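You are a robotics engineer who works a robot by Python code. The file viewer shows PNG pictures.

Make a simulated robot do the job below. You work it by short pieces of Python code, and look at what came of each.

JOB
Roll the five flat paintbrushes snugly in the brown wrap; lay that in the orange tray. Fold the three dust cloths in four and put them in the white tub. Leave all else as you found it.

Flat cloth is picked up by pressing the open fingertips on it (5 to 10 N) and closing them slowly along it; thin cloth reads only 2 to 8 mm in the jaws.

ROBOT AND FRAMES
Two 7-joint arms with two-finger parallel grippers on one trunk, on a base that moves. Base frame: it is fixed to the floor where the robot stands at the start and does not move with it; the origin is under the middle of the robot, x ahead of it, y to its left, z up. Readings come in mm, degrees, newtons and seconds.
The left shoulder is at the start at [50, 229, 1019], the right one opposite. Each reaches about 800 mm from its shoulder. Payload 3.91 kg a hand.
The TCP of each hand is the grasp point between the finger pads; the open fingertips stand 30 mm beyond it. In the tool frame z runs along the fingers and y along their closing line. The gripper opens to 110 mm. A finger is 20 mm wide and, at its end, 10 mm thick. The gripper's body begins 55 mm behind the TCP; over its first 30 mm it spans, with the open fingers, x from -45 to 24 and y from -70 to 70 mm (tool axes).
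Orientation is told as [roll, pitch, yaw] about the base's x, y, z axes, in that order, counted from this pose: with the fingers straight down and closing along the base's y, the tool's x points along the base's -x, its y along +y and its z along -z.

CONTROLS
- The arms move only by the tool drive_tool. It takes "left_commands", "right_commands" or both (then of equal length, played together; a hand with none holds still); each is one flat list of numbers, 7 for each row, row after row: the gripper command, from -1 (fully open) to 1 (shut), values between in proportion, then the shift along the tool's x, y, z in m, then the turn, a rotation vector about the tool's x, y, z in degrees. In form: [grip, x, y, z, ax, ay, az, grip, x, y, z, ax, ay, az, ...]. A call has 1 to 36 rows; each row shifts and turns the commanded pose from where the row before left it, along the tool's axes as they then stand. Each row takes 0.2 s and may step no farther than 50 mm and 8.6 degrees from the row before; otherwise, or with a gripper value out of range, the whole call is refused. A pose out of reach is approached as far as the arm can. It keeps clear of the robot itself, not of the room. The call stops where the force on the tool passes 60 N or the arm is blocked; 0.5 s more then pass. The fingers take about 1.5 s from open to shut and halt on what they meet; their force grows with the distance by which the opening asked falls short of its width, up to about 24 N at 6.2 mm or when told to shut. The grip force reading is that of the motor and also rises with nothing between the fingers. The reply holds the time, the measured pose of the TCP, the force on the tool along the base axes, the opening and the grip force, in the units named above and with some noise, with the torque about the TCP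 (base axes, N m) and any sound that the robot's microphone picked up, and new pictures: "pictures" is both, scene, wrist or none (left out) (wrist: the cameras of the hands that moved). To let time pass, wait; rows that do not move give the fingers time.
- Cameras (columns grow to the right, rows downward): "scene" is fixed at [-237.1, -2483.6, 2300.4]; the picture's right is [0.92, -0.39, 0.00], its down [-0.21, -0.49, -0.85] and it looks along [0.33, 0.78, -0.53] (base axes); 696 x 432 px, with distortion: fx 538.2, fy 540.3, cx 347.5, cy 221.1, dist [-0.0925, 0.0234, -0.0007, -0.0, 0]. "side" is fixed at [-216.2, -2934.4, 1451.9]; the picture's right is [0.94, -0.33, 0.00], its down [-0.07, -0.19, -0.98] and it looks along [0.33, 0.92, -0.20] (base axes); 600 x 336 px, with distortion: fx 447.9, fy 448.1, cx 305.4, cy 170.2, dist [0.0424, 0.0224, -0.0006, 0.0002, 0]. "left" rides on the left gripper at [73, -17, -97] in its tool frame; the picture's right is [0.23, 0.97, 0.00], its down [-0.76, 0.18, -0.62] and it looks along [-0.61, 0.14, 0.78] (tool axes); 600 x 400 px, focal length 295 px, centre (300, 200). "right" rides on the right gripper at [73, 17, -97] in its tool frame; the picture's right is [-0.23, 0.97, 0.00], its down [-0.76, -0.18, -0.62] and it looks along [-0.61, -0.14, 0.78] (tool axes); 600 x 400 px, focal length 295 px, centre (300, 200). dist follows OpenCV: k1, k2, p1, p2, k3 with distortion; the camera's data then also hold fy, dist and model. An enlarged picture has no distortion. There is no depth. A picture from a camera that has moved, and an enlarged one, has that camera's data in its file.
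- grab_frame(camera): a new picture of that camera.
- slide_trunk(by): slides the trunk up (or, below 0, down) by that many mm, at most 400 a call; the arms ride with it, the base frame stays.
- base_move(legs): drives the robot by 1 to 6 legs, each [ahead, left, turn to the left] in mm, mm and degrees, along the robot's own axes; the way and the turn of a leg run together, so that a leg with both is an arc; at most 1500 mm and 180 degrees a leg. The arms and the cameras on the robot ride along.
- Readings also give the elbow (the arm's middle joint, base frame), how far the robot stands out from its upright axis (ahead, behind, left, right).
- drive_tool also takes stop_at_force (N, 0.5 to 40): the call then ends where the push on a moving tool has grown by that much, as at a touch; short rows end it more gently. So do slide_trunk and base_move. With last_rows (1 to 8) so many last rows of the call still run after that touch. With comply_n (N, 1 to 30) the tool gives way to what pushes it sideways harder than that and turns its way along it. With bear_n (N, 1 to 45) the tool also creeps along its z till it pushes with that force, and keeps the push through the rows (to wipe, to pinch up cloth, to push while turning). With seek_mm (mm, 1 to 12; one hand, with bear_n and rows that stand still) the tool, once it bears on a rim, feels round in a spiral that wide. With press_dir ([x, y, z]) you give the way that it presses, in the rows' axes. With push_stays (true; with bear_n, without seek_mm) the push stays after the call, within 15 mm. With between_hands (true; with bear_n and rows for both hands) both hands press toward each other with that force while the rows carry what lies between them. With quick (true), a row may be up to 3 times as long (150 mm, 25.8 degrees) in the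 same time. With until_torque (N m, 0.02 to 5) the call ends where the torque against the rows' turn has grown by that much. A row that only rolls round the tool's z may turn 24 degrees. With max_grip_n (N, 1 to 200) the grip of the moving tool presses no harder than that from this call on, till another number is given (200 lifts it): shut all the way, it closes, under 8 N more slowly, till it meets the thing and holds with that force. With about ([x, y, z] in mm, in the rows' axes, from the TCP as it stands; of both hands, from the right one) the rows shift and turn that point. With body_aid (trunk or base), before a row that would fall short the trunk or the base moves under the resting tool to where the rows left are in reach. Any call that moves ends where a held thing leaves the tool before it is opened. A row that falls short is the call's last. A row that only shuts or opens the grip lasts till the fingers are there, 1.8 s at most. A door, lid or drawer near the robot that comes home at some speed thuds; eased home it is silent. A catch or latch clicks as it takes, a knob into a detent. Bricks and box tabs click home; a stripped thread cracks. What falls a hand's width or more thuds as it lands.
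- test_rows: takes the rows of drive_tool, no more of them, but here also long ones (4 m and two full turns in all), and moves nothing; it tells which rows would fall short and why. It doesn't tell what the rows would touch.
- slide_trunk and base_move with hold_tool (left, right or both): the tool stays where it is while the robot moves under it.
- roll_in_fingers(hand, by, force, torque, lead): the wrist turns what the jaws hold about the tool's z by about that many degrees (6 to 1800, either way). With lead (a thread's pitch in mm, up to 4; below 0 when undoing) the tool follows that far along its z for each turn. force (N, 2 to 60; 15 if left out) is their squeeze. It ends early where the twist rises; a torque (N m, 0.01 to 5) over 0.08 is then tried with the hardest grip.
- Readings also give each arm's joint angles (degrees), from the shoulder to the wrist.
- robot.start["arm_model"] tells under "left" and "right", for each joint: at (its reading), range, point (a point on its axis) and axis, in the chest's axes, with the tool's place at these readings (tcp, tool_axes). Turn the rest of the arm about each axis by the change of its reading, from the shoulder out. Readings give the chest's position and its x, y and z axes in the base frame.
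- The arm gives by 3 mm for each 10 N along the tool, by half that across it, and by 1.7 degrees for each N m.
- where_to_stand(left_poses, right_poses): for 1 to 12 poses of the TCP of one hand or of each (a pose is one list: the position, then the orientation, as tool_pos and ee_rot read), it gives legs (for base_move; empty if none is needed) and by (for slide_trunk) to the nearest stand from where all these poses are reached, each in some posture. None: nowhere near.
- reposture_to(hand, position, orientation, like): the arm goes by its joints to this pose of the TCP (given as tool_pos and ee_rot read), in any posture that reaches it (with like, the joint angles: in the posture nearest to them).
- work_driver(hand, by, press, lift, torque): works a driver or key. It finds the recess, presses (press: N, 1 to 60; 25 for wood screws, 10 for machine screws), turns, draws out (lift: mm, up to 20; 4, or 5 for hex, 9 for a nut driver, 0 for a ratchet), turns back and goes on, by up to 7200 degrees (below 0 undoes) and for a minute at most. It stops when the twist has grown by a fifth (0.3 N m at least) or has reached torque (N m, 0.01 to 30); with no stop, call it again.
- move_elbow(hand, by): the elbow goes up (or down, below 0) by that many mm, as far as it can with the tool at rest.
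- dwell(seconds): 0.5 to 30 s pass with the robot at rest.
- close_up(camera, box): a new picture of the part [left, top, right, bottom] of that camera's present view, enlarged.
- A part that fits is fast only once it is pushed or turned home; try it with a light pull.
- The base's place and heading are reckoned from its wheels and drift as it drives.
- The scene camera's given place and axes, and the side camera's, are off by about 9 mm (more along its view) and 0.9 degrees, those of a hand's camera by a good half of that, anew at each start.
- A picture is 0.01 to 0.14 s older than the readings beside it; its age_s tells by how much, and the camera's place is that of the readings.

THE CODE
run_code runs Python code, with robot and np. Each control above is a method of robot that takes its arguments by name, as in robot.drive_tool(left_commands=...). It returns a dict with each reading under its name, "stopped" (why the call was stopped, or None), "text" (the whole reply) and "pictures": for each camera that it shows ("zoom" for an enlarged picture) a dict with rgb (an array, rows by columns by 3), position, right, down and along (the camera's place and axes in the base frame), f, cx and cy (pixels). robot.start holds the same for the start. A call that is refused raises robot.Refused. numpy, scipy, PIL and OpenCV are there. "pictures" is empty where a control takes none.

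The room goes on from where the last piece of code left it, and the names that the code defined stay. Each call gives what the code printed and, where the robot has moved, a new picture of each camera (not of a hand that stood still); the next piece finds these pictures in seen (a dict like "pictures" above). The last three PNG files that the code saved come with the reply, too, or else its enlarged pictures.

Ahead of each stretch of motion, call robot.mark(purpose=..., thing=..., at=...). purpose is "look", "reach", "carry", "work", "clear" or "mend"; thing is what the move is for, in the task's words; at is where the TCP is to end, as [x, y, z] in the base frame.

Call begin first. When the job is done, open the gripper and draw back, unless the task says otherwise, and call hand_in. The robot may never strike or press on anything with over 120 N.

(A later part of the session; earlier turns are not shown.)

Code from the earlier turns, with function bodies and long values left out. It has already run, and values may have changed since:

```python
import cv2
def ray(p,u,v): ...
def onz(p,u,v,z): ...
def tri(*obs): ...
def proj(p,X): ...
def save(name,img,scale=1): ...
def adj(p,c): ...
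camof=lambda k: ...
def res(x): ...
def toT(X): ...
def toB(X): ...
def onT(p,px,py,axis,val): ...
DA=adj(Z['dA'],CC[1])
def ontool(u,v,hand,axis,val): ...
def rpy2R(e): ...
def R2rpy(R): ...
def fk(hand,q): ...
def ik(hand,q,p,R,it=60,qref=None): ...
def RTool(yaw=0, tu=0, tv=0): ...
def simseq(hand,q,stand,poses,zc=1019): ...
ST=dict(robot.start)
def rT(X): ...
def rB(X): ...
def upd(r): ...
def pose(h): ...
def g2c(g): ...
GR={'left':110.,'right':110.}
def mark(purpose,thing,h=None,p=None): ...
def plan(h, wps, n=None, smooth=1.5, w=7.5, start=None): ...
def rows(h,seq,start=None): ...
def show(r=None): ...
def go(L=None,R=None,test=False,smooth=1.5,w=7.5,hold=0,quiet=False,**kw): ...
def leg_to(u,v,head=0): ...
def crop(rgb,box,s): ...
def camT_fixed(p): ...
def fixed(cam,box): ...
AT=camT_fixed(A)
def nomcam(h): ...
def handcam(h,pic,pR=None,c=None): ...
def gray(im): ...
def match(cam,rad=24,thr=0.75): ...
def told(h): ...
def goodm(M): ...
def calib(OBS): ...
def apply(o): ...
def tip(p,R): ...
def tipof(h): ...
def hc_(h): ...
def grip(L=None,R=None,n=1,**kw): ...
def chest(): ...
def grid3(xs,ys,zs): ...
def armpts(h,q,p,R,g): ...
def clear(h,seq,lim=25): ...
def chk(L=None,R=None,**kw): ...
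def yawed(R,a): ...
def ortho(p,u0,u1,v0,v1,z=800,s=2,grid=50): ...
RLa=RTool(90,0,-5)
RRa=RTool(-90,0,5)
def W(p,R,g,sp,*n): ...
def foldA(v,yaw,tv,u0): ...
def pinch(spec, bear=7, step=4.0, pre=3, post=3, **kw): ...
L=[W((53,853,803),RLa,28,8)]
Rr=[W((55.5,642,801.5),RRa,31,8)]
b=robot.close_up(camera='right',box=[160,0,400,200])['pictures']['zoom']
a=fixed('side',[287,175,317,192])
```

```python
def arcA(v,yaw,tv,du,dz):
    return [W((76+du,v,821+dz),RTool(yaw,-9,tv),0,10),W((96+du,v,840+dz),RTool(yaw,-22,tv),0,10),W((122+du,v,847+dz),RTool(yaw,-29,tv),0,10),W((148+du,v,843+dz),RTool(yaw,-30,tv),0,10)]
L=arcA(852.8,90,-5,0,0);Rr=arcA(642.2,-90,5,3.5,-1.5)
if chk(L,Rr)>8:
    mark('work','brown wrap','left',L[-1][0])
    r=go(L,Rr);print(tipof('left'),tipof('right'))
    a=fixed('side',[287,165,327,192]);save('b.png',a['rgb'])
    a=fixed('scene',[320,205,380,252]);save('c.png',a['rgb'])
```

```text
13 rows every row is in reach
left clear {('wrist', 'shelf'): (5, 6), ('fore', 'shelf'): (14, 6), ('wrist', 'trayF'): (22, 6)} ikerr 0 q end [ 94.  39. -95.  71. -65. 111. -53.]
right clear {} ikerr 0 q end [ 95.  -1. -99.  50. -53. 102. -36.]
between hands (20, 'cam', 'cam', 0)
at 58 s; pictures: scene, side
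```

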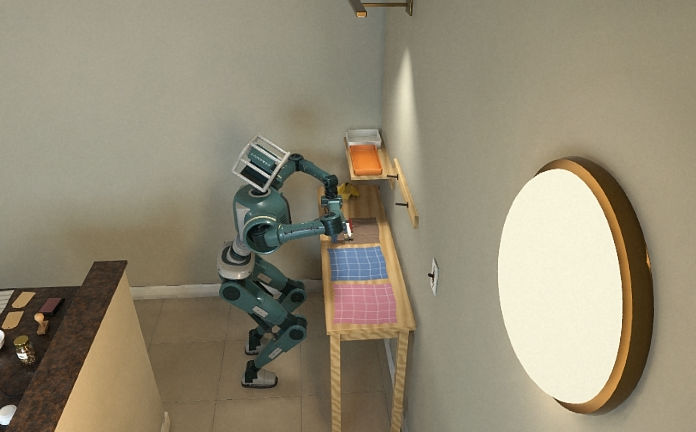

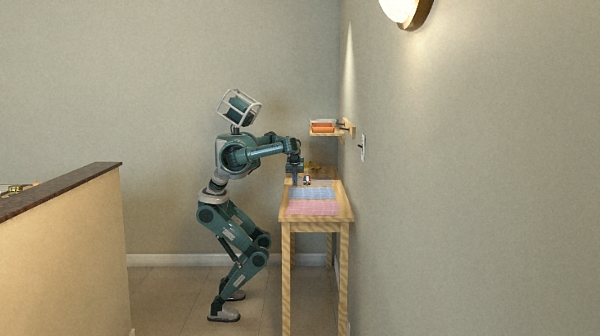

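```python
def arcA(v,yaw,tv,du,dz):
    return [W((74+du,v,817+dz),RTool(yaw,-11,tv*1.3),0,10),W((93+du,v,832+dz),RTool(yaw,-24,tv*1.8),0,10),W((122+du,v,841+dz),RTool(yaw,-30,tv*2),0,10),W((148+du,v,840+dz),RTool(yaw,-31,tv*2),0,10)]
L=arcA(852.8,90,-5,0,0);Rr=arcA(642.2,-90,5,3.5,-1.5)
if chk(L,Rr)>8:
    mark('work','brown wrap','left',L[-1][0])
    r=go(L,Rr);print(tipof('left'),tipof('right'))
    a=fixed('side',[287,165,327,192]);save('b.png',a['rgb'])
    a=fixed('scene',[320,205,380,252]);save('c.png',a['rgb'])
```

```text
13 rows every row is in reach
left clear {('wrist', 'shelf'): (16, 7)} ikerr 0 q end [ 93.  40. -94.  70. -62. 110. -54.]
right clear {} ikerr 0 q end [ 94.   3. -97.  53. -52.  98. -36.]
between hands (21, 'cam', 'cam', 0)
left [164.2 858.6 861.6] z [-0.51, -0.18, -0.84] y [-0.86, 0.0, 0.52] gap 2.5 gf 14.5 F [ 0.2 -0.3  0. ] elbow [ -11.5 1022.8 1031.9] q [ 94.  40. -96.  70. -61. 109. -55.]
right [167.  637.5 860.7] z [-0.51, 0.17, -0.84] y [0.86, 0.0, -0.52] gap 2.5 gf 13.2 F [ 0.1 -0.1 -0.1] elbow [  55.2  387.  1034.2] q [ 94.   3. -96.  53. -53.  99. -36.]
t 61.5 chest [-306.8  606.7 1016.5] stopped None
  > left joints allow a turn about the tool's z of: [120.0, -240.0]
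  > right joints allow a turn about the tool's z of: [230.0, -140.0]
  > stops so far: 1
[149.  853.3 836.3] [151.7 642.7 835.4]
at 62 s; pictures: scene, right, left, side, b.png, c.png
```

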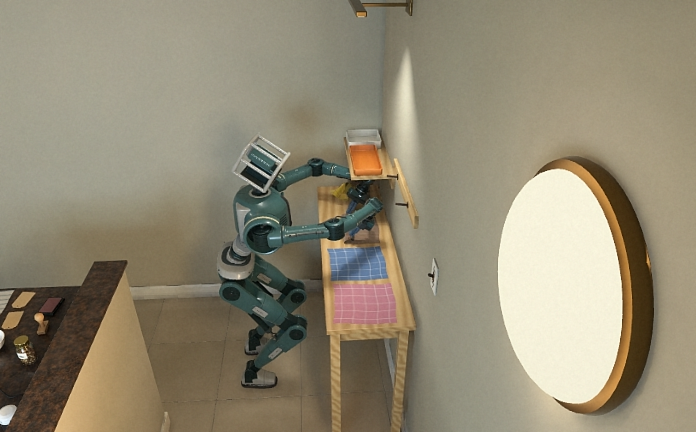

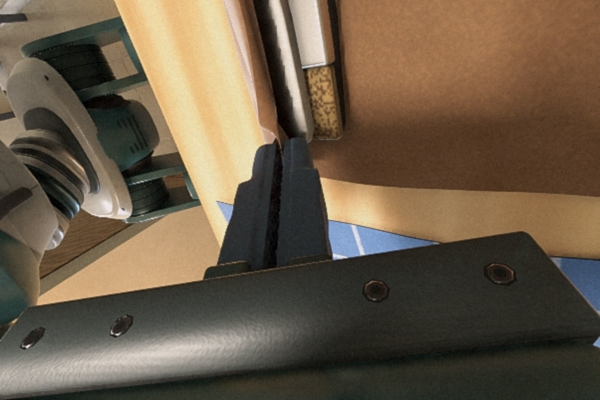

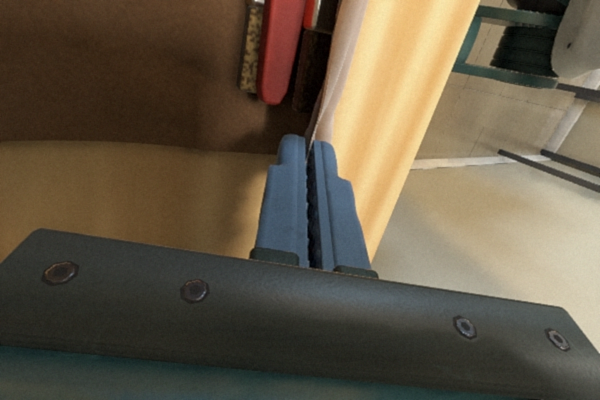

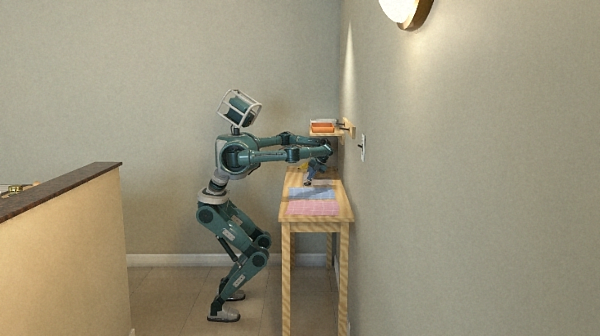

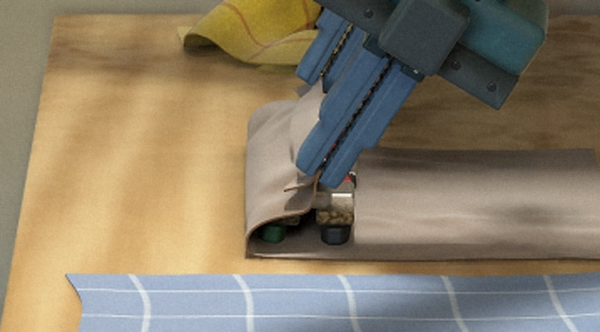

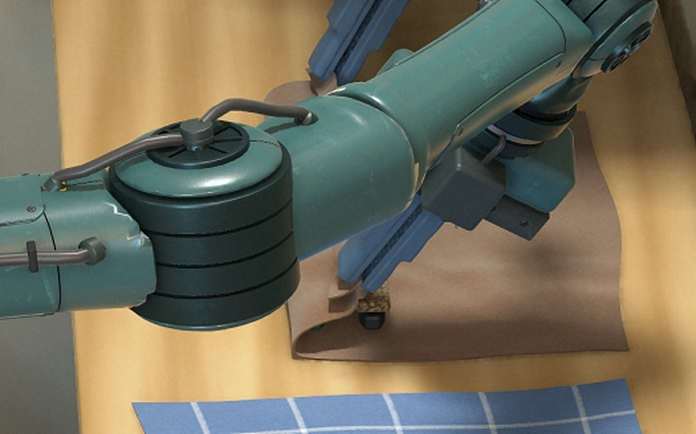

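```python
RL1=RTool(90,-31,-10);RR1=RTool(-90,-31,10)
L=[W((165,853,831),RL1,0,5)];Rr=[W((168,642.5,829.5),RR1,0,5)]
mark('work','brown wrap','left',L[-1][0])
r=go(L,Rr,quiet=True);print(tipof('left'),tipof('right'),ST['left_contact_force'],ST['right_contact_force'])
def views(box=[287,165,337,195],box2=[320,205,390,252]):
    a=fixed('side',box);b=fixed('scene',box2);return a,b
a0,b0=views()
mark('clear','brown wrap','left')
r=grip(26,26);show()
a,b=views();save('b.png',np.hstack([a0['rgb'],a['rgb']]));save('c.png',b['rgb'])
```

```text
[164.7 853.  830. ] [168.5 641.5 828.4] [0.1, -0.2, 0.1] [0.3, -0.2, 0.5]
left [180.1 858.2 855.4] z [-0.51, -0.18, -0.84] y [-0.85, -0.0, 0.52] gap 26.4 gf 0.1 F [ 0.1 -0.2  0. ] elbow [  -0.4 1008.8 1028. ] q [ 93.  37. -96.  63. -62. 110. -58.]
right [183.8 636.1 853.7] z [-0.51, 0.18, -0.84] y [0.86, -0.01, -0.52] gap 25.4 gf 0.1 F [ 0.5 -0.2  0.2] elbow [  54.2  402.5 1028. ] q [ 92.  -0. -97.  45. -54. 101. -39.]
t 64.0 chest [-306.8  606.7 1016.5] stopped None
at 64 s; pictures: scene, right, left, side, b.png, c.png
```

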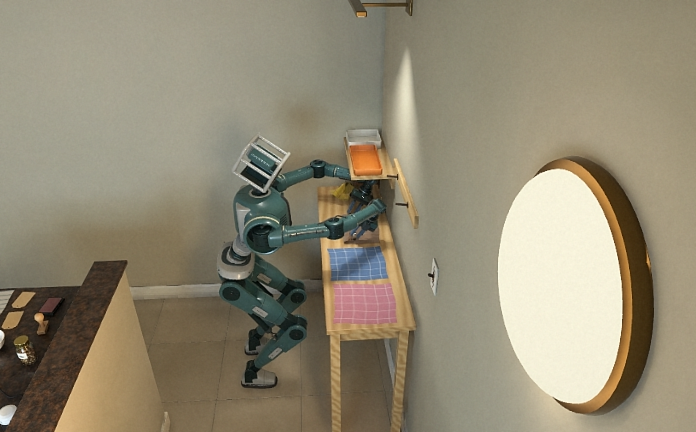

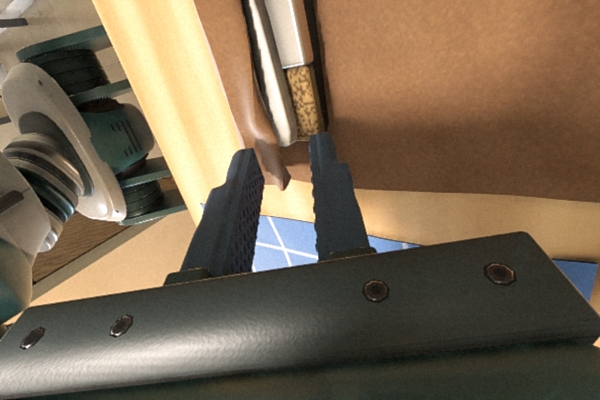

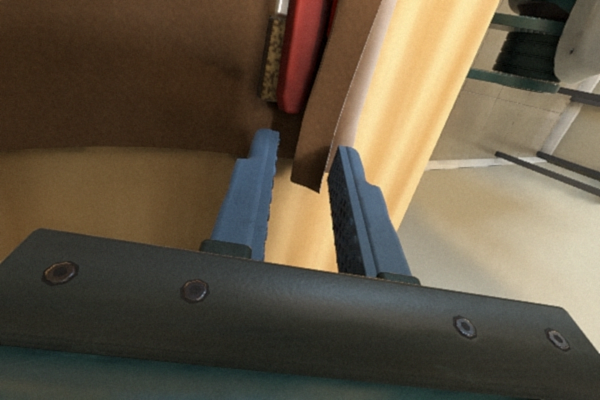

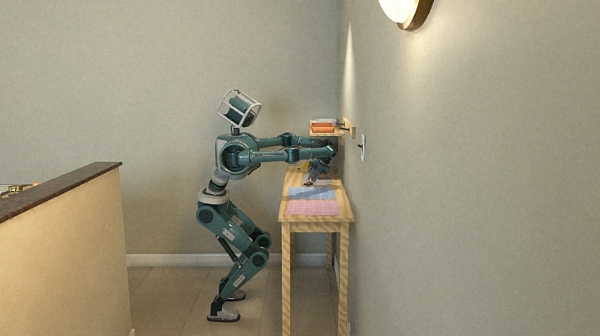

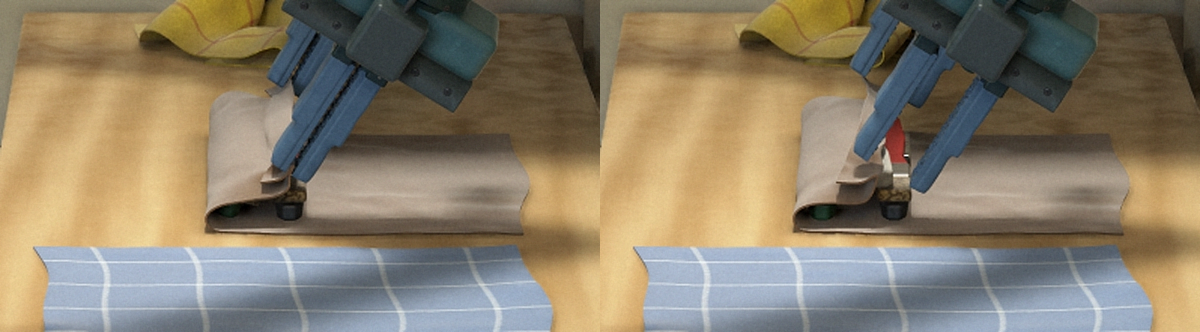

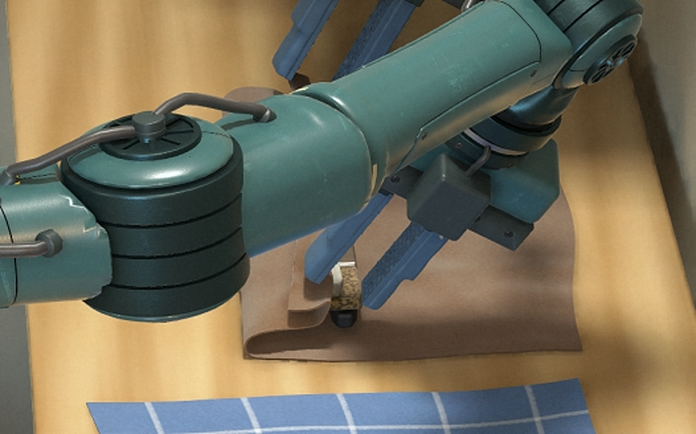

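```python
a=fixed('side',[298,174,320,189]);b=fixed('scene',[338,228,362,246])
save('a.png',np.hstack([a['rgb'],b['rgb'][50:382]]))
print(onT_:=None)
def onP(p,px,py,axis,val):
    o,d=ray(p,px,py);return o+d*(val-o[axis])/d[axis]
sa,sb=a,b
c=robot.close_up(camera='left',box=[220,0,440,220])['pictures']['zoom'];d=robot.close_up(camera='right',box=[160,0,380,220])['pictures']['zoom']
save('b.png',np.hstack([c['rgb'],d['rgb']]))
def section(p,v,u0,u1,z0,z1,s=6,grid=10):
    zs=np.arange(z1,z0,-1/s);us=np.arange(u0,u1,1/s);UU,ZZ=np.meshgrid(us,zs)
    q=proj(p,np.stack([UU.ravel(),np.full(UU.size,v),ZZ.ravel()],1)).astype(np.float32).reshape(UU.shape+(2,))
    im=cv2.remap(np.ascontiguousarray(p['rgb']),q[...,0],q[...,1],cv2.INTER_CUBIC);ov=im.copy()
    for u in range(int(np.ceil(u0/grid)*grid),int(u1),grid):x=int((u-u0)*s);cv2.line(ov,(x,0),(x,im.shape[0]),(0,255,255),1)
    for z in range(int(np.ceil(z0/grid)*grid),int(z1),grid):y=int((z1-z)*s);cv2.line(ov,(0,y),(im.shape[1],y),(0,255,255),1)
    im=cv2.addWeighted(ov,0.2,im,0.8,0)
    for u in range(int(np.ceil(u0/grid)*grid),int(u1),grid):x=int((u-u0)*s);cv2.putText(im,str(u),(x-12,12),0,0.4,(255,255,255),1)
    for z in range(int(np.ceil(z0/grid)*grid),int(z1),grid):y=int((z1-z)*s);cv2.putText(im,str(z),(2,y+4),0,0.4,(255,255,255),1)
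    return im
save('c.png',np.hstack([section(sa,620,100,210,790,870),section(sb,620,100,210,790,870)]))
```

```text
None
at 66 s; pictures: a.png, b.png, c.png
```

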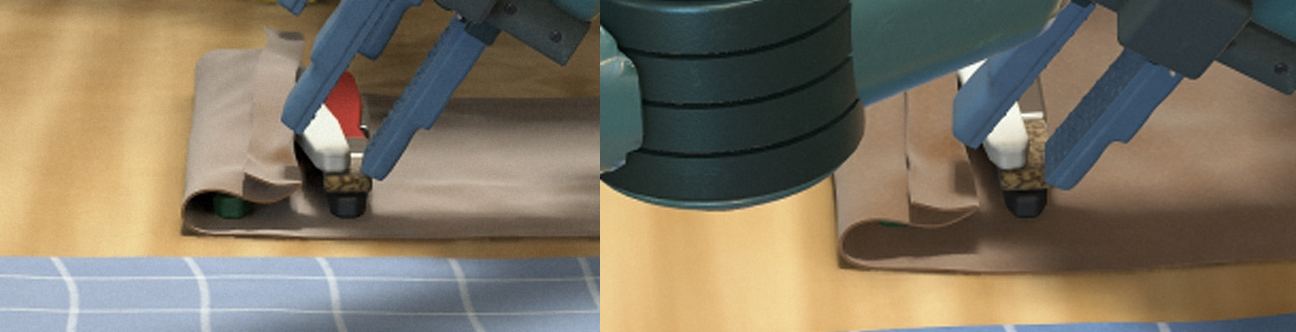

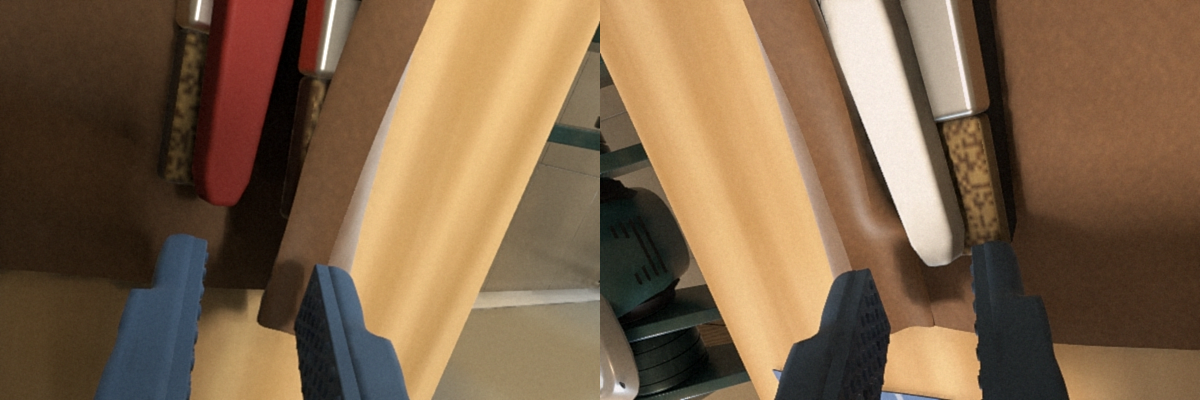

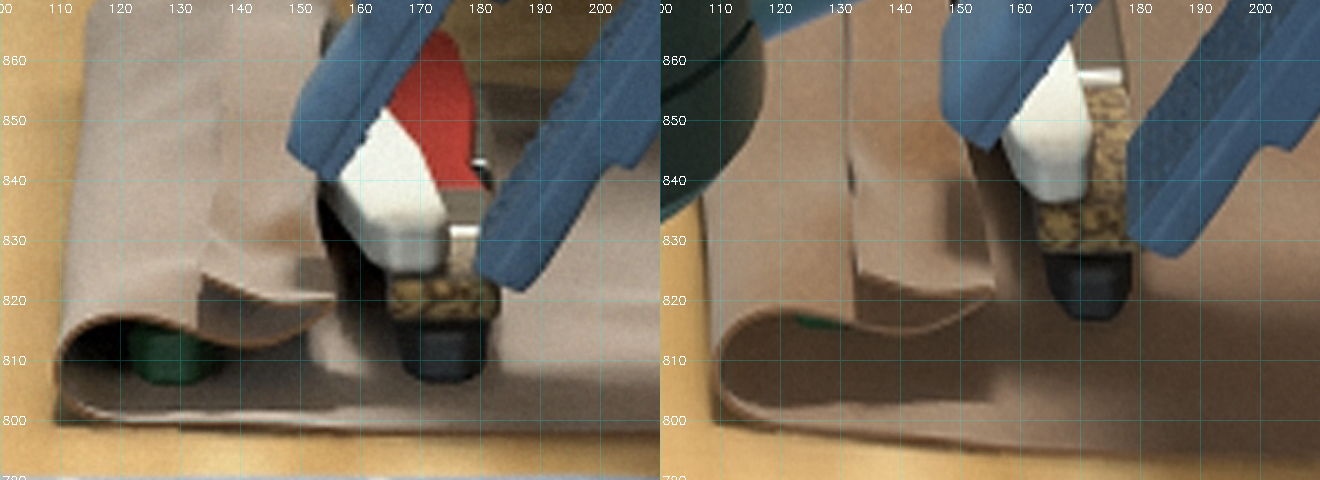

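```python
r=robot.grab_frame(camera='left');print(r['text'])
cl,cr=hc_('left'),hc_('right')
save('a.png',np.hstack([ortho(cl,90,220,760,890,z=817,s=5,grid=10),ortho(cr,90,220,600,730,z=815.5,s=5,grid=10)]))
sa2=fixed('side',[298,174,320,189])
save('c.png',np.hstack([section(sa,646,100,210,790,870),section(sa2,646,100,210,790,870)]))
```

```text
taken
at 66 s; pictures: a.png, c.png
```

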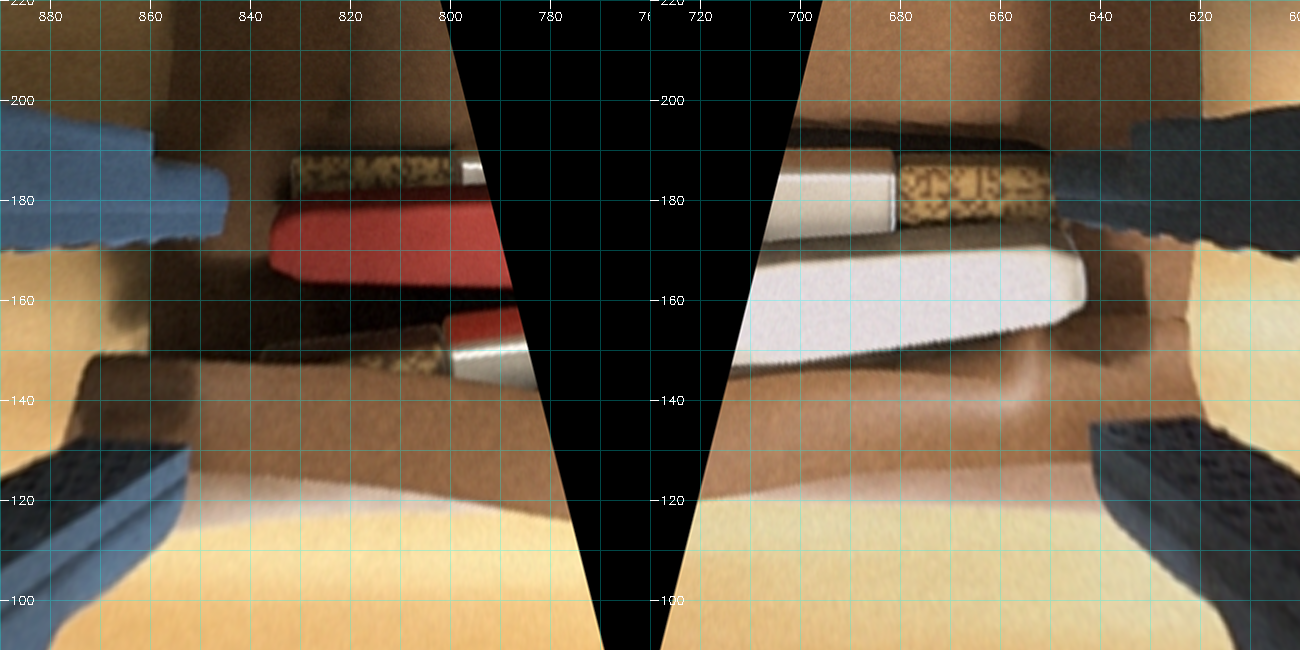

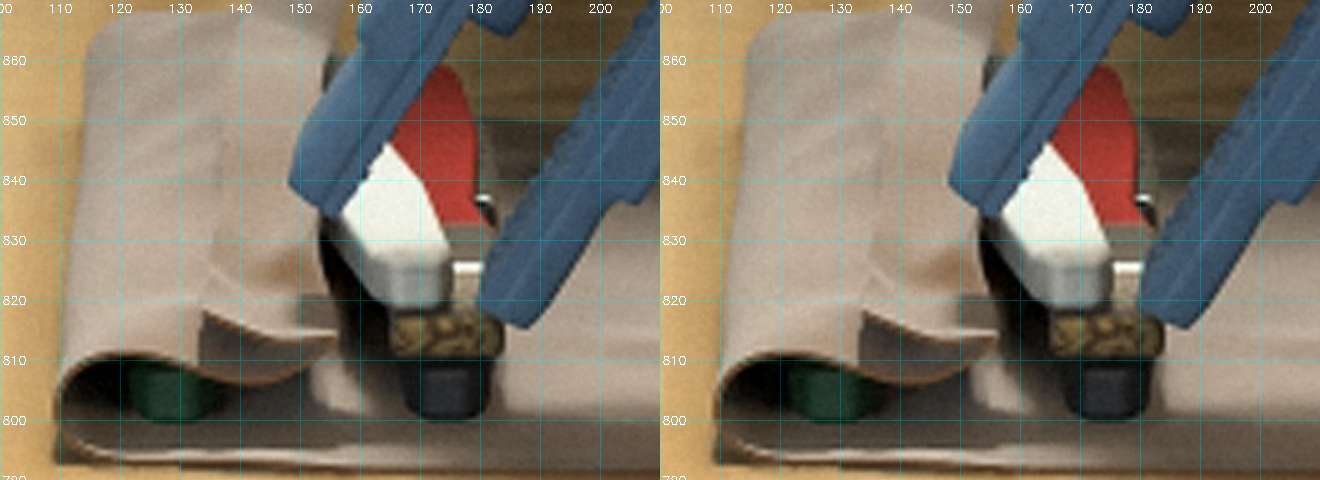

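```python
a=fixed('scene',[320,205,390,252]);d=fixed('side',[285,165,345,195])
save('a.png',np.hstack([ortho(AT,0,370,580,900,s=2,grid=25),ortho(a,0,370,580,900,s=2,grid=25)]))
save('b.png',np.vstack([section(camT_fixed(DA),620,20,340,785,870,s=4),section(d,620,20,340,785,870,s=4)]))
```

```text
at 66 s; pictures: a.png, b.png
```

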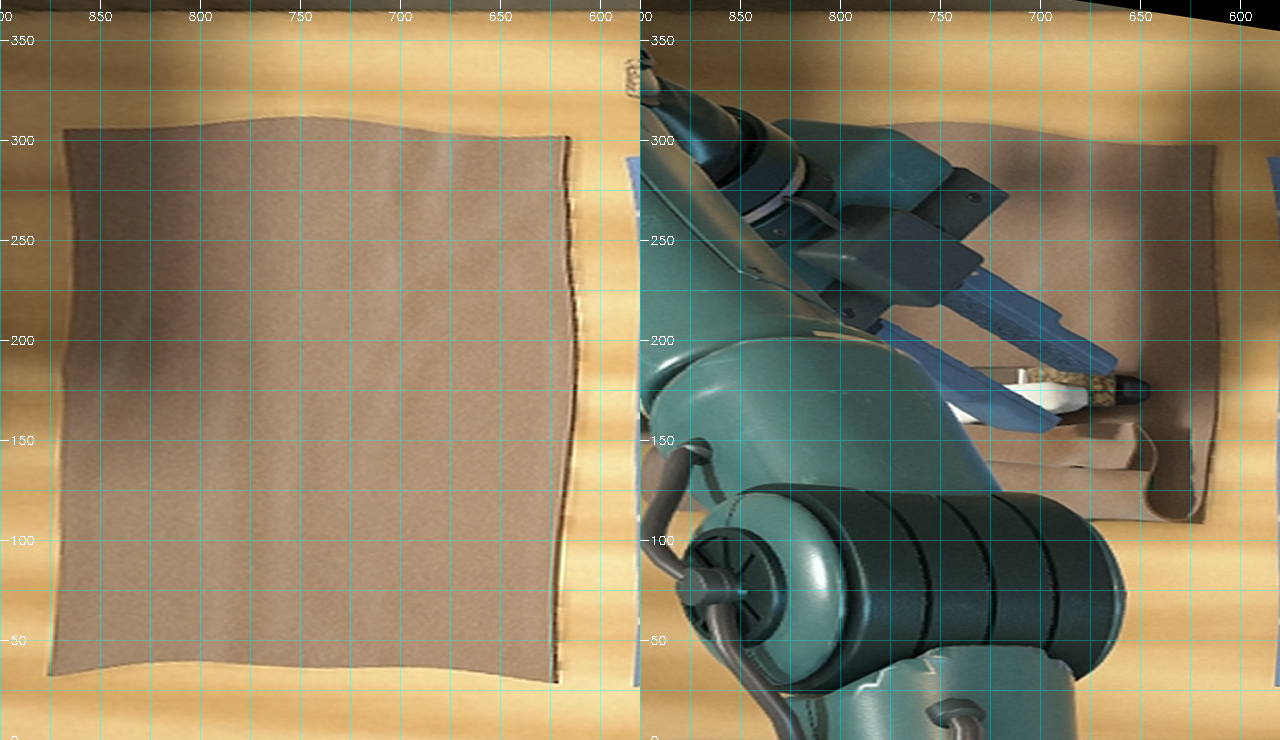

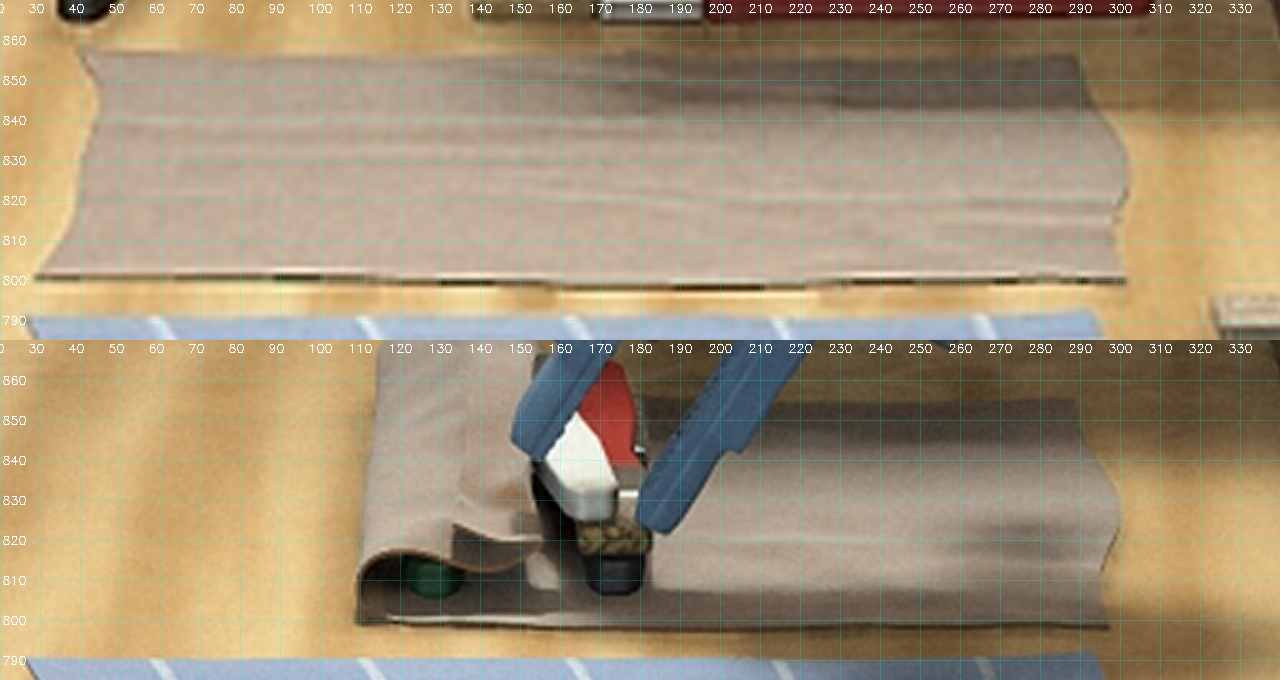

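```python
zl=robot.close_up(camera='left',box=[220,0,440,220])['pictures']['zoom'];zr=robot.close_up(camera='right',box=[160,0,380,220])['pictures']['zoom']
zl=handcam('left',zl);zr=handcam('right',zr)
print('left crease',tri((zl,258,322),(sa,303,33)),'left edge',tri((zl,296,331),(sa,266,29)))
print('right crease',tri((zr,334,326),(sa,302,181),(sb,377,208+50)),'right edge',tri((sa,243,168),(sb,309,205+50)))
for z in(815,820,825,830):print(z,onz(zl,258,322,z),onz(zl,345,0,z),onz(zl,400,0,z),'|',onz(zr,334,326,z),onz(zr,275,200,z),onz(zr,205,0,z),onz(zr,170,60,z))
for v in(860,868,875):print(onP(sa,303,33,1,v),onP(sa,266,29,1,v),onP(sa,270,50,1,v),onP(sa,215,50,1,v),onP(sa,195,65,1,v))
```

```text
left crease (array([159.2, 865.4, 828.2]), [1.0, 1.0]) left edge (array([143.7, 869.1, 829. ]), [0.8, 0.8])
right crease (array([156.7, 623.9, 818.8]), [1.8, 1.3, 1.1]) right edge (array([132.5, 614.2, 827.5]), [0.6, 0.6])
815 [146.4 873.2 815. ] [145.3 783.4 815. ] [126.5 778.7 815. ] | [155.7 622.1 815. ] [146.3 663.3 815. ] [142.3 714.8 815. ] [122.1 705.2 815. ]
820 [150.7 870.5 820. ] [149.7 784.4 820. ] [131.6 779.8 820. ] | [160.1 624.9 820. ] [151.  664.4 820. ] [147.2 713.8 820. ] [127.8 704.6 820. ]
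825 [155.1 867.7 825. ] [154.  785.3 825. ] [136.7 780.9 825. ] | [164.4 627.7 825. ] [155.7 665.5 825. ] [152.1 712.7 825. ] [133.6 703.9 825. ]
830 [159.4 865.  830. ] [158.4 786.2 830. ] [141.9 782.1 830. ] | [168.7 630.5 830. ] [160.4 666.6 830. ] [157.  711.7 830. ] [139.3 703.3 830. ]
[159.8 860.  828.7] [144.2 860.  830.3] [145.9 860.  821.3] [122.6 860.  821.2] [114.1 860.  814.7]
[160.  868.  826.9] [144.2 868.  828.6] [146.  868.  819.5] [122.6 868.  819.4] [114.1 868.  812.9]
[160.1 875.  825.4] [144.3 875.  827.1] [146. 875. 818.] [122.6 875.  817.9] [114.1 875.  811.4]
at 66 s; pictures: 130_zoom.png, 131_zoom.png
```

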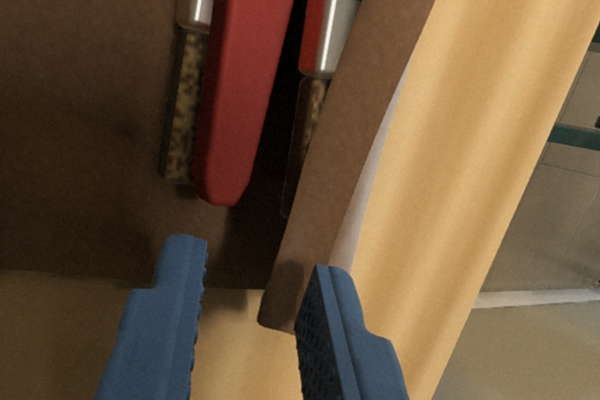

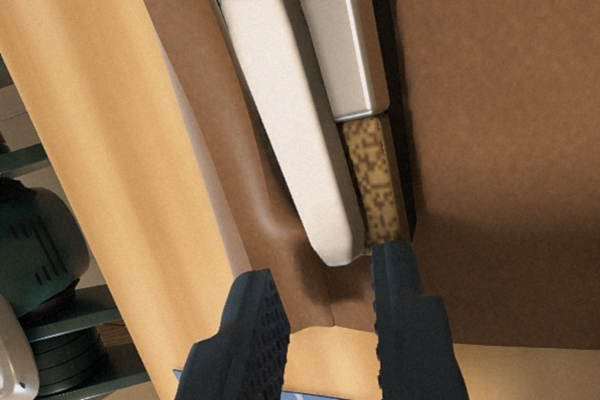

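```python
RL2=RTool(90,-2,-5);RR2=RTool(-90,-2,5)
L=[W((153,856,834),RTool(90,-29,-10),32,5),W((151,856,821),RTool(90,-17,-8),32,6),W((152,856,810),RL2,32,6)]
Rr=[W((151,632,832),RTool(-90,-29,10),36,5),W((147,632,819),RTool(-90,-17,8),36,6),W((148,632,807.5),RR2,36,6)]
if chk(L,Rr)>8:
    mark('mend','brown wrap','left',L[-1][0])
    r=go(L,Rr);print(tipof('left'),tipof('right'))
    def endview():
        sa=fixed('side',[296,172,326,191]);sb=fixed('scene',[336,222,370,248])
        save('c.png',np.hstack([section(sa,625,90,220,790,880,s=5),section(sb,625,90,220,790,880,s=5)]));return sa,sb
    sa,sb=endview()
```

```text
11 rows every row is in reach
left clear {('wrist', 'shelf'): (19, 6), ('fore', 'shelf'): (25, 7)} ikerr 0 q end [ 94.  55. -93. 101. -83.  88. -45.]
right clear {} ikerr 0 q end [ 102.   12. -103.   87.  -74.   76.  -18.]
between hands (34, 'cam', 'cam', 10)
left [152.9 858.7 840.6] z [-0.03, -0.09, -1.0] y [-1.0, -0.0, 0.03] gap 32.5 gf 0.1 F [ 0.3 -0.2  0. ] elbow [ -65.3 1078.6 1035.1] q [ 96.  55. -96. 101. -82.  86. -45.]
right [149.1 629.8 837.9] z [-0.04, 0.09, -1.0] y [1.0, 0.0, -0.04] gap 34.4 gf 0.0 F [ 0.2 -0.2  0.2] elbow [  46.9  336.7 1078.8] q [ 102.   12. -104.   86.  -74.   75.  -18.]
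t 68.4 chest [-306.7  606.9 1018.4] stopped None
  > left joints allow a turn about the tool's z of: [120.0, -220.0]
  > right joints allow a turn about the tool's z of: [220.0, -150.0]
  > stops so far: 1
[152.  856.1 810.8] [147.9 632.4 808. ]
at 68 s; pictures: scene, right, left, side, c.png
```

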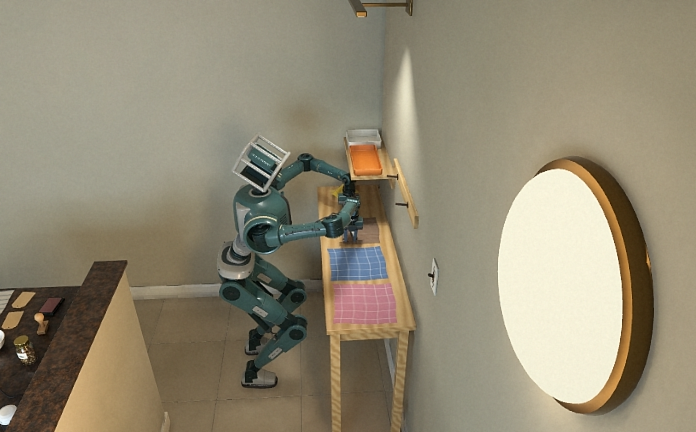

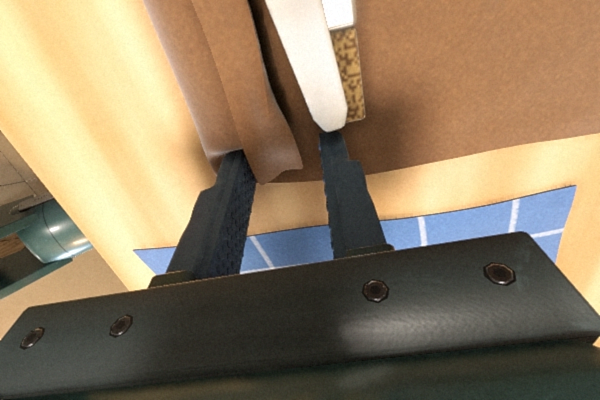

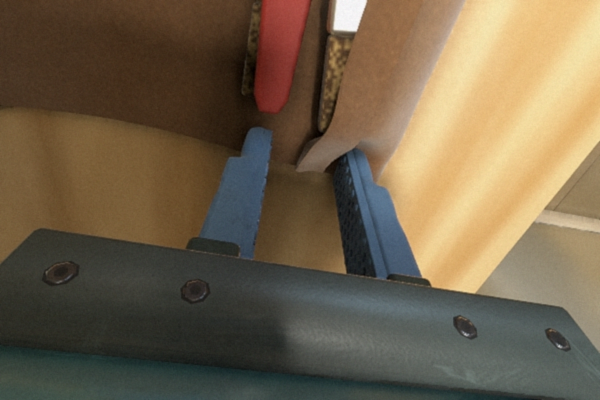

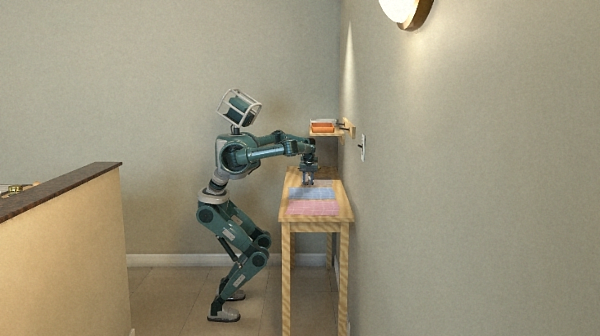

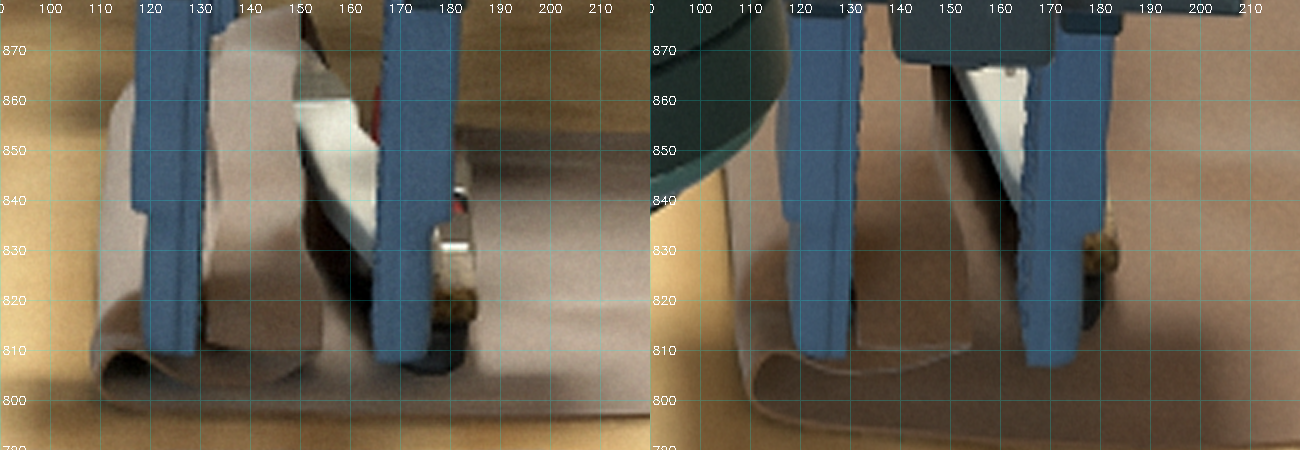

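```python
def handzoom(bl=[220,60,420,220],br=[180,60,380,220],name='a.png'):
    zl=robot.close_up(camera='left',box=bl)['pictures']['zoom'];zr=robot.close_up(camera='right',box=br)['pictures']['zoom']
    save(name,np.hstack([zl['rgb'],zr['rgb']]));return handcam('left',zl),handcam('right',zr)
zl,zr=handzoom()
```

```text
at 68 s; pictures: a.png
```

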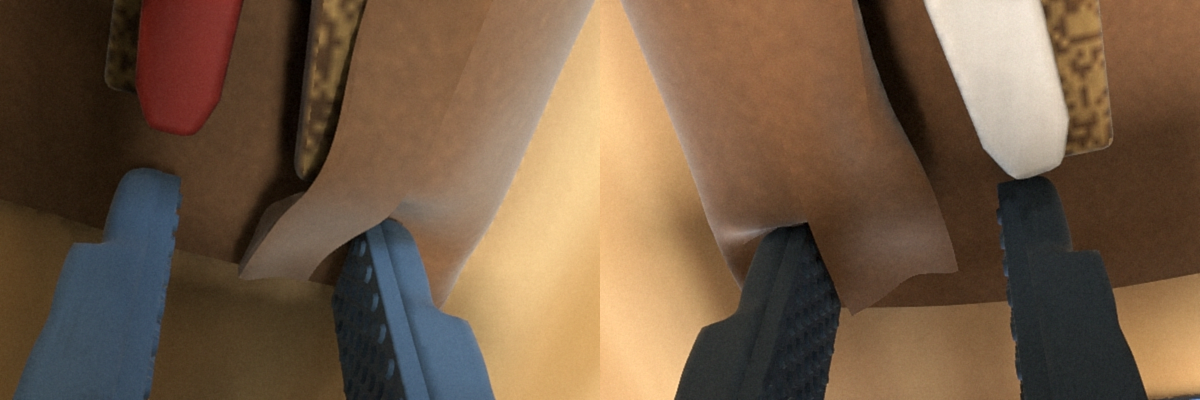

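```python
def closemove(spec,step=4.,post=3,**kw):
    # spec: hand -> (direction, dz over the first rows)
    a={};n=max(int(np.ceil((ST[h+'_finger_gap']-8)/step)) for h in spec)
    for h,(d,dz) in spec.items():
        p,R=pose(h);g0=ST[h+'_finger_gap'];rw=[];gs=list(np.linspace(g0,8,n+1)[1:])+[0];prev=g0
        for i,g in enumerate(gs):
            s=R.T@(np.array(d,float)*(prev-max(g,3))/2+np.array([0,0,dz/2 if i<2 else 0]))/1000;prev=g
            rw+=[g2c(g),*map(float,s),0,0,0]
        a[h+'_commands']=rw+[1,0,0,0,0,0,0]*post;GR[h]=0
    r=upd(robot.drive_tool(**a,**kw));show(r)
    for h in spec:print(h,'tip',tipof(h))
    return r
mark('work','brown wrap','left',tip((167,856,808),RL2))
r=closemove({'left':((1,0,0),-3),'right':((1,0,0),-3)})
sa,sb=endview();zl,zr=handzoom()
```

```text
left [167.2 858.7 837.8] z [-0.03, -0.09, -1.0] y [-1.0, 0.0, 0.03] gap 2.5 gf 14.7 F [ 0.1 -0.2  0. ] elbow [ -56.8 1072.  1034.1] q [ 95.  52. -95.  97. -82.  86. -46.]
right [164.3 629.4 834.8] z [-0.04, 0.09, -1.0] y [1.0, 0.0, -0.04] gap 2.8 gf 14.6 F [ 0.4 -0.2  0. ] elbow [  48.3  341.5 1073. ] q [ 101.   11. -104.   82.  -74.   76.  -21.]
t 70.7 chest [-306.7  606.9 1018.4] stopped None
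  > left joints allow a turn about the tool's z of: [120.0, -220.0]
  > right joints allow a turn about the tool's z of: [220.0, -150.0]
  > stops so far: 1
left tip [166.3 856.1 808. ]
right tip [163.2 632.  804.9]
at 71 s; pictures: scene, right, left, side, c.png, a.png
```

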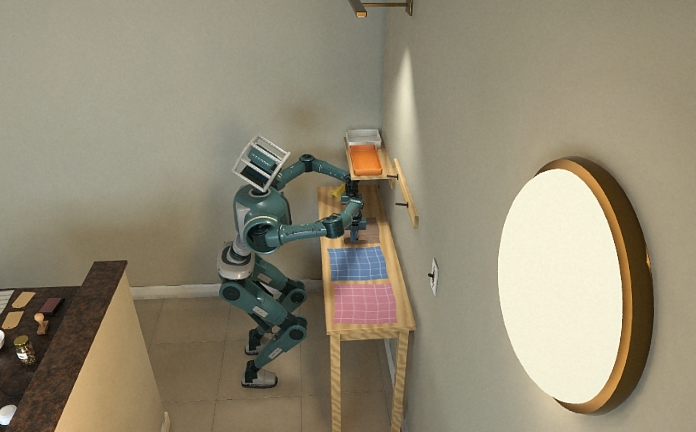

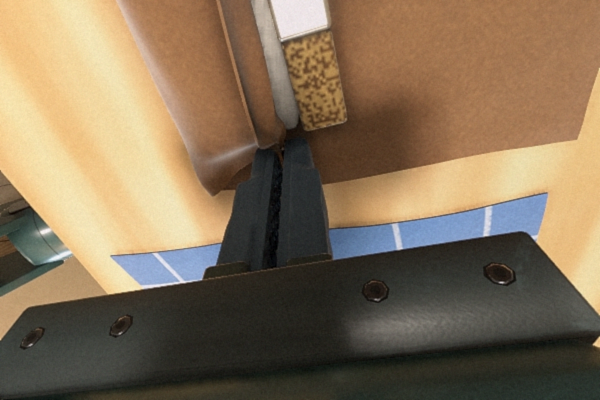

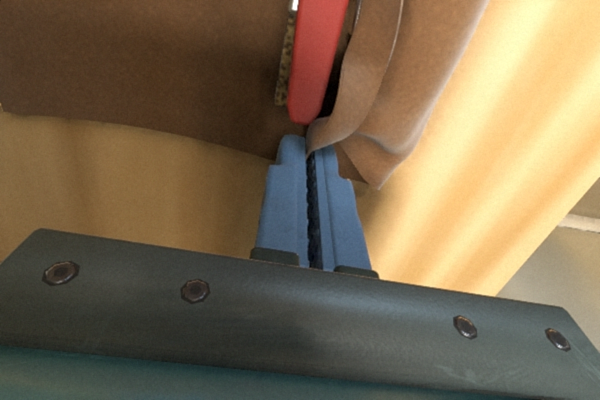

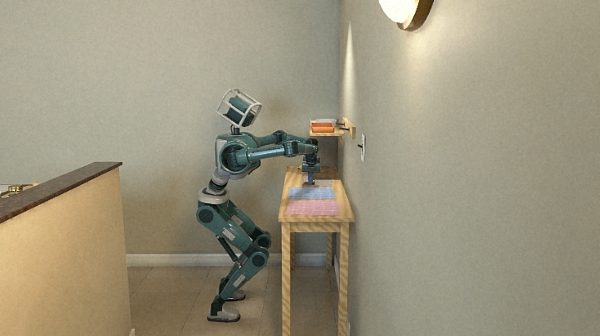

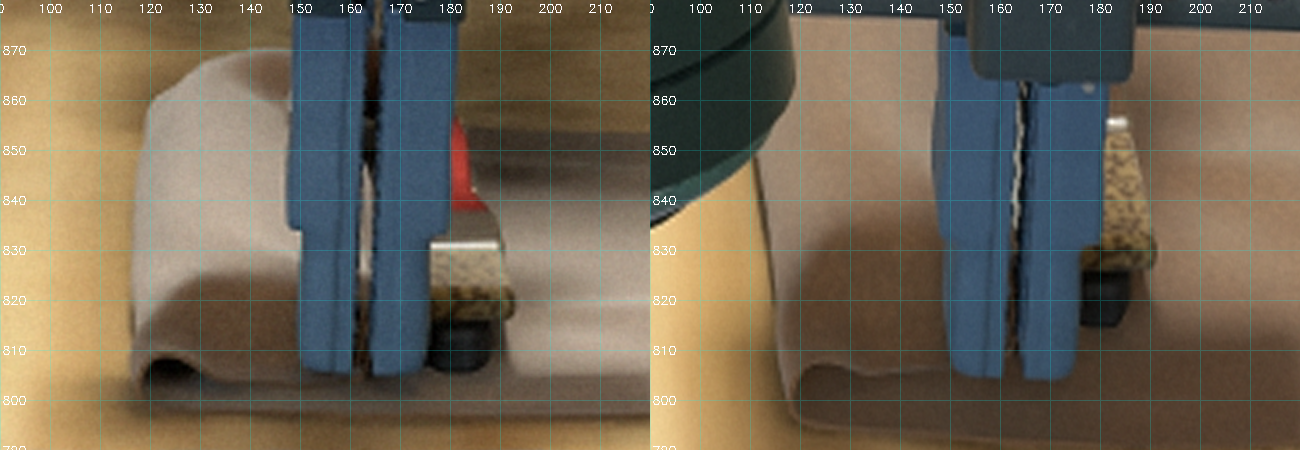

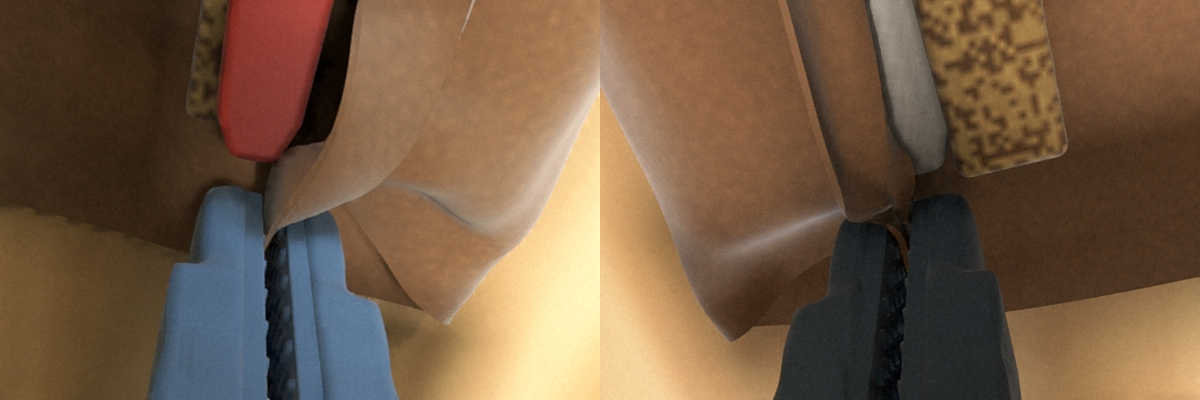

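```python
L=[W((162,856,820),RTool(90,-14,-7),0,8),W((159,856,834),RTool(90,-25,-9),0,8),W((168,856,842),RTool(90,-30,-10),0,8),W((194,856,840),RTool(90,-29,-12),0,7)]
Rr=[W((160,632,818),RTool(-90,-10,7),0,8),W((158,632,833),RTool(-90,-18,9),0,8),W((169,632,841),RTool(-90,-21,10),0,8),W((196,632,839),RTool(-90,-22,10),0,7)]
if chk(L,Rr)>8:
    mark('work','brown wrap','left',L[-1][0])
    r=go(L,Rr);print(tipof('left'),tipof('right'))
    def endview(u0=100,u1=240,v=625):
        sa=fixed('side',[296,170,330,191]);sb=fixed('scene',[336,220,374,248])
        save('c.png',np.hstack([section(sa,v,u0,u1,790,880,s=4.6),section(sb,v,u0,u1,790,880,s=4.6)]));return sa,sb
    sa,sb=endview();zl,zr=handzoom([180,0,480,200],[120,0,420,200])
```

```text
11 rows every row is in reach
left clear {('wrist', 'shelf'): (16, 4), ('fore', 'shelf'): (22, 6), ('wrist', 'brk'): (20, 10)} ikerr 0 q end [ 94.  33. -97.  54. -62. 110. -63.]
right clear {} ikerr 0 q end [ 96.   2. -98.  48. -57.  96. -41.]
between hands (36, 'cam', 'cam', 0)
left [208.5 862.2 865.8] z [-0.47, -0.21, -0.86] y [-0.88, 0.0, 0.48] gap 2.5 gf 15.0 F [ 0.1 -0.2  0.1] elbow [   9.7  991.  1029. ] q [ 93.  33. -94.  54. -64. 111. -62.]
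right [207.1 626.7 866.7] z [-0.37, 0.17, -0.91] y [0.93, 0.0, -0.37] gap 2.8 gf 14.9 F [-0.2 -0.2  0.1] elbow [  54.2  389.8 1047.1] q [ 96.   2. -98.  49. -58.  96. -41.]
t 73.3 chest [-306.7  606.9 1018.4] stopped None
  > left joints allow a turn about the tool's z of: [110.0, -250.0]
  > right joints allow a turn about the tool's z of: [230.0, -130.0]
  > stops so far: 1
[194.4 856.  840.1] [196.1 631.9 839.3]
at 73 s; pictures: scene, right, left, side, c.png, a.png
```

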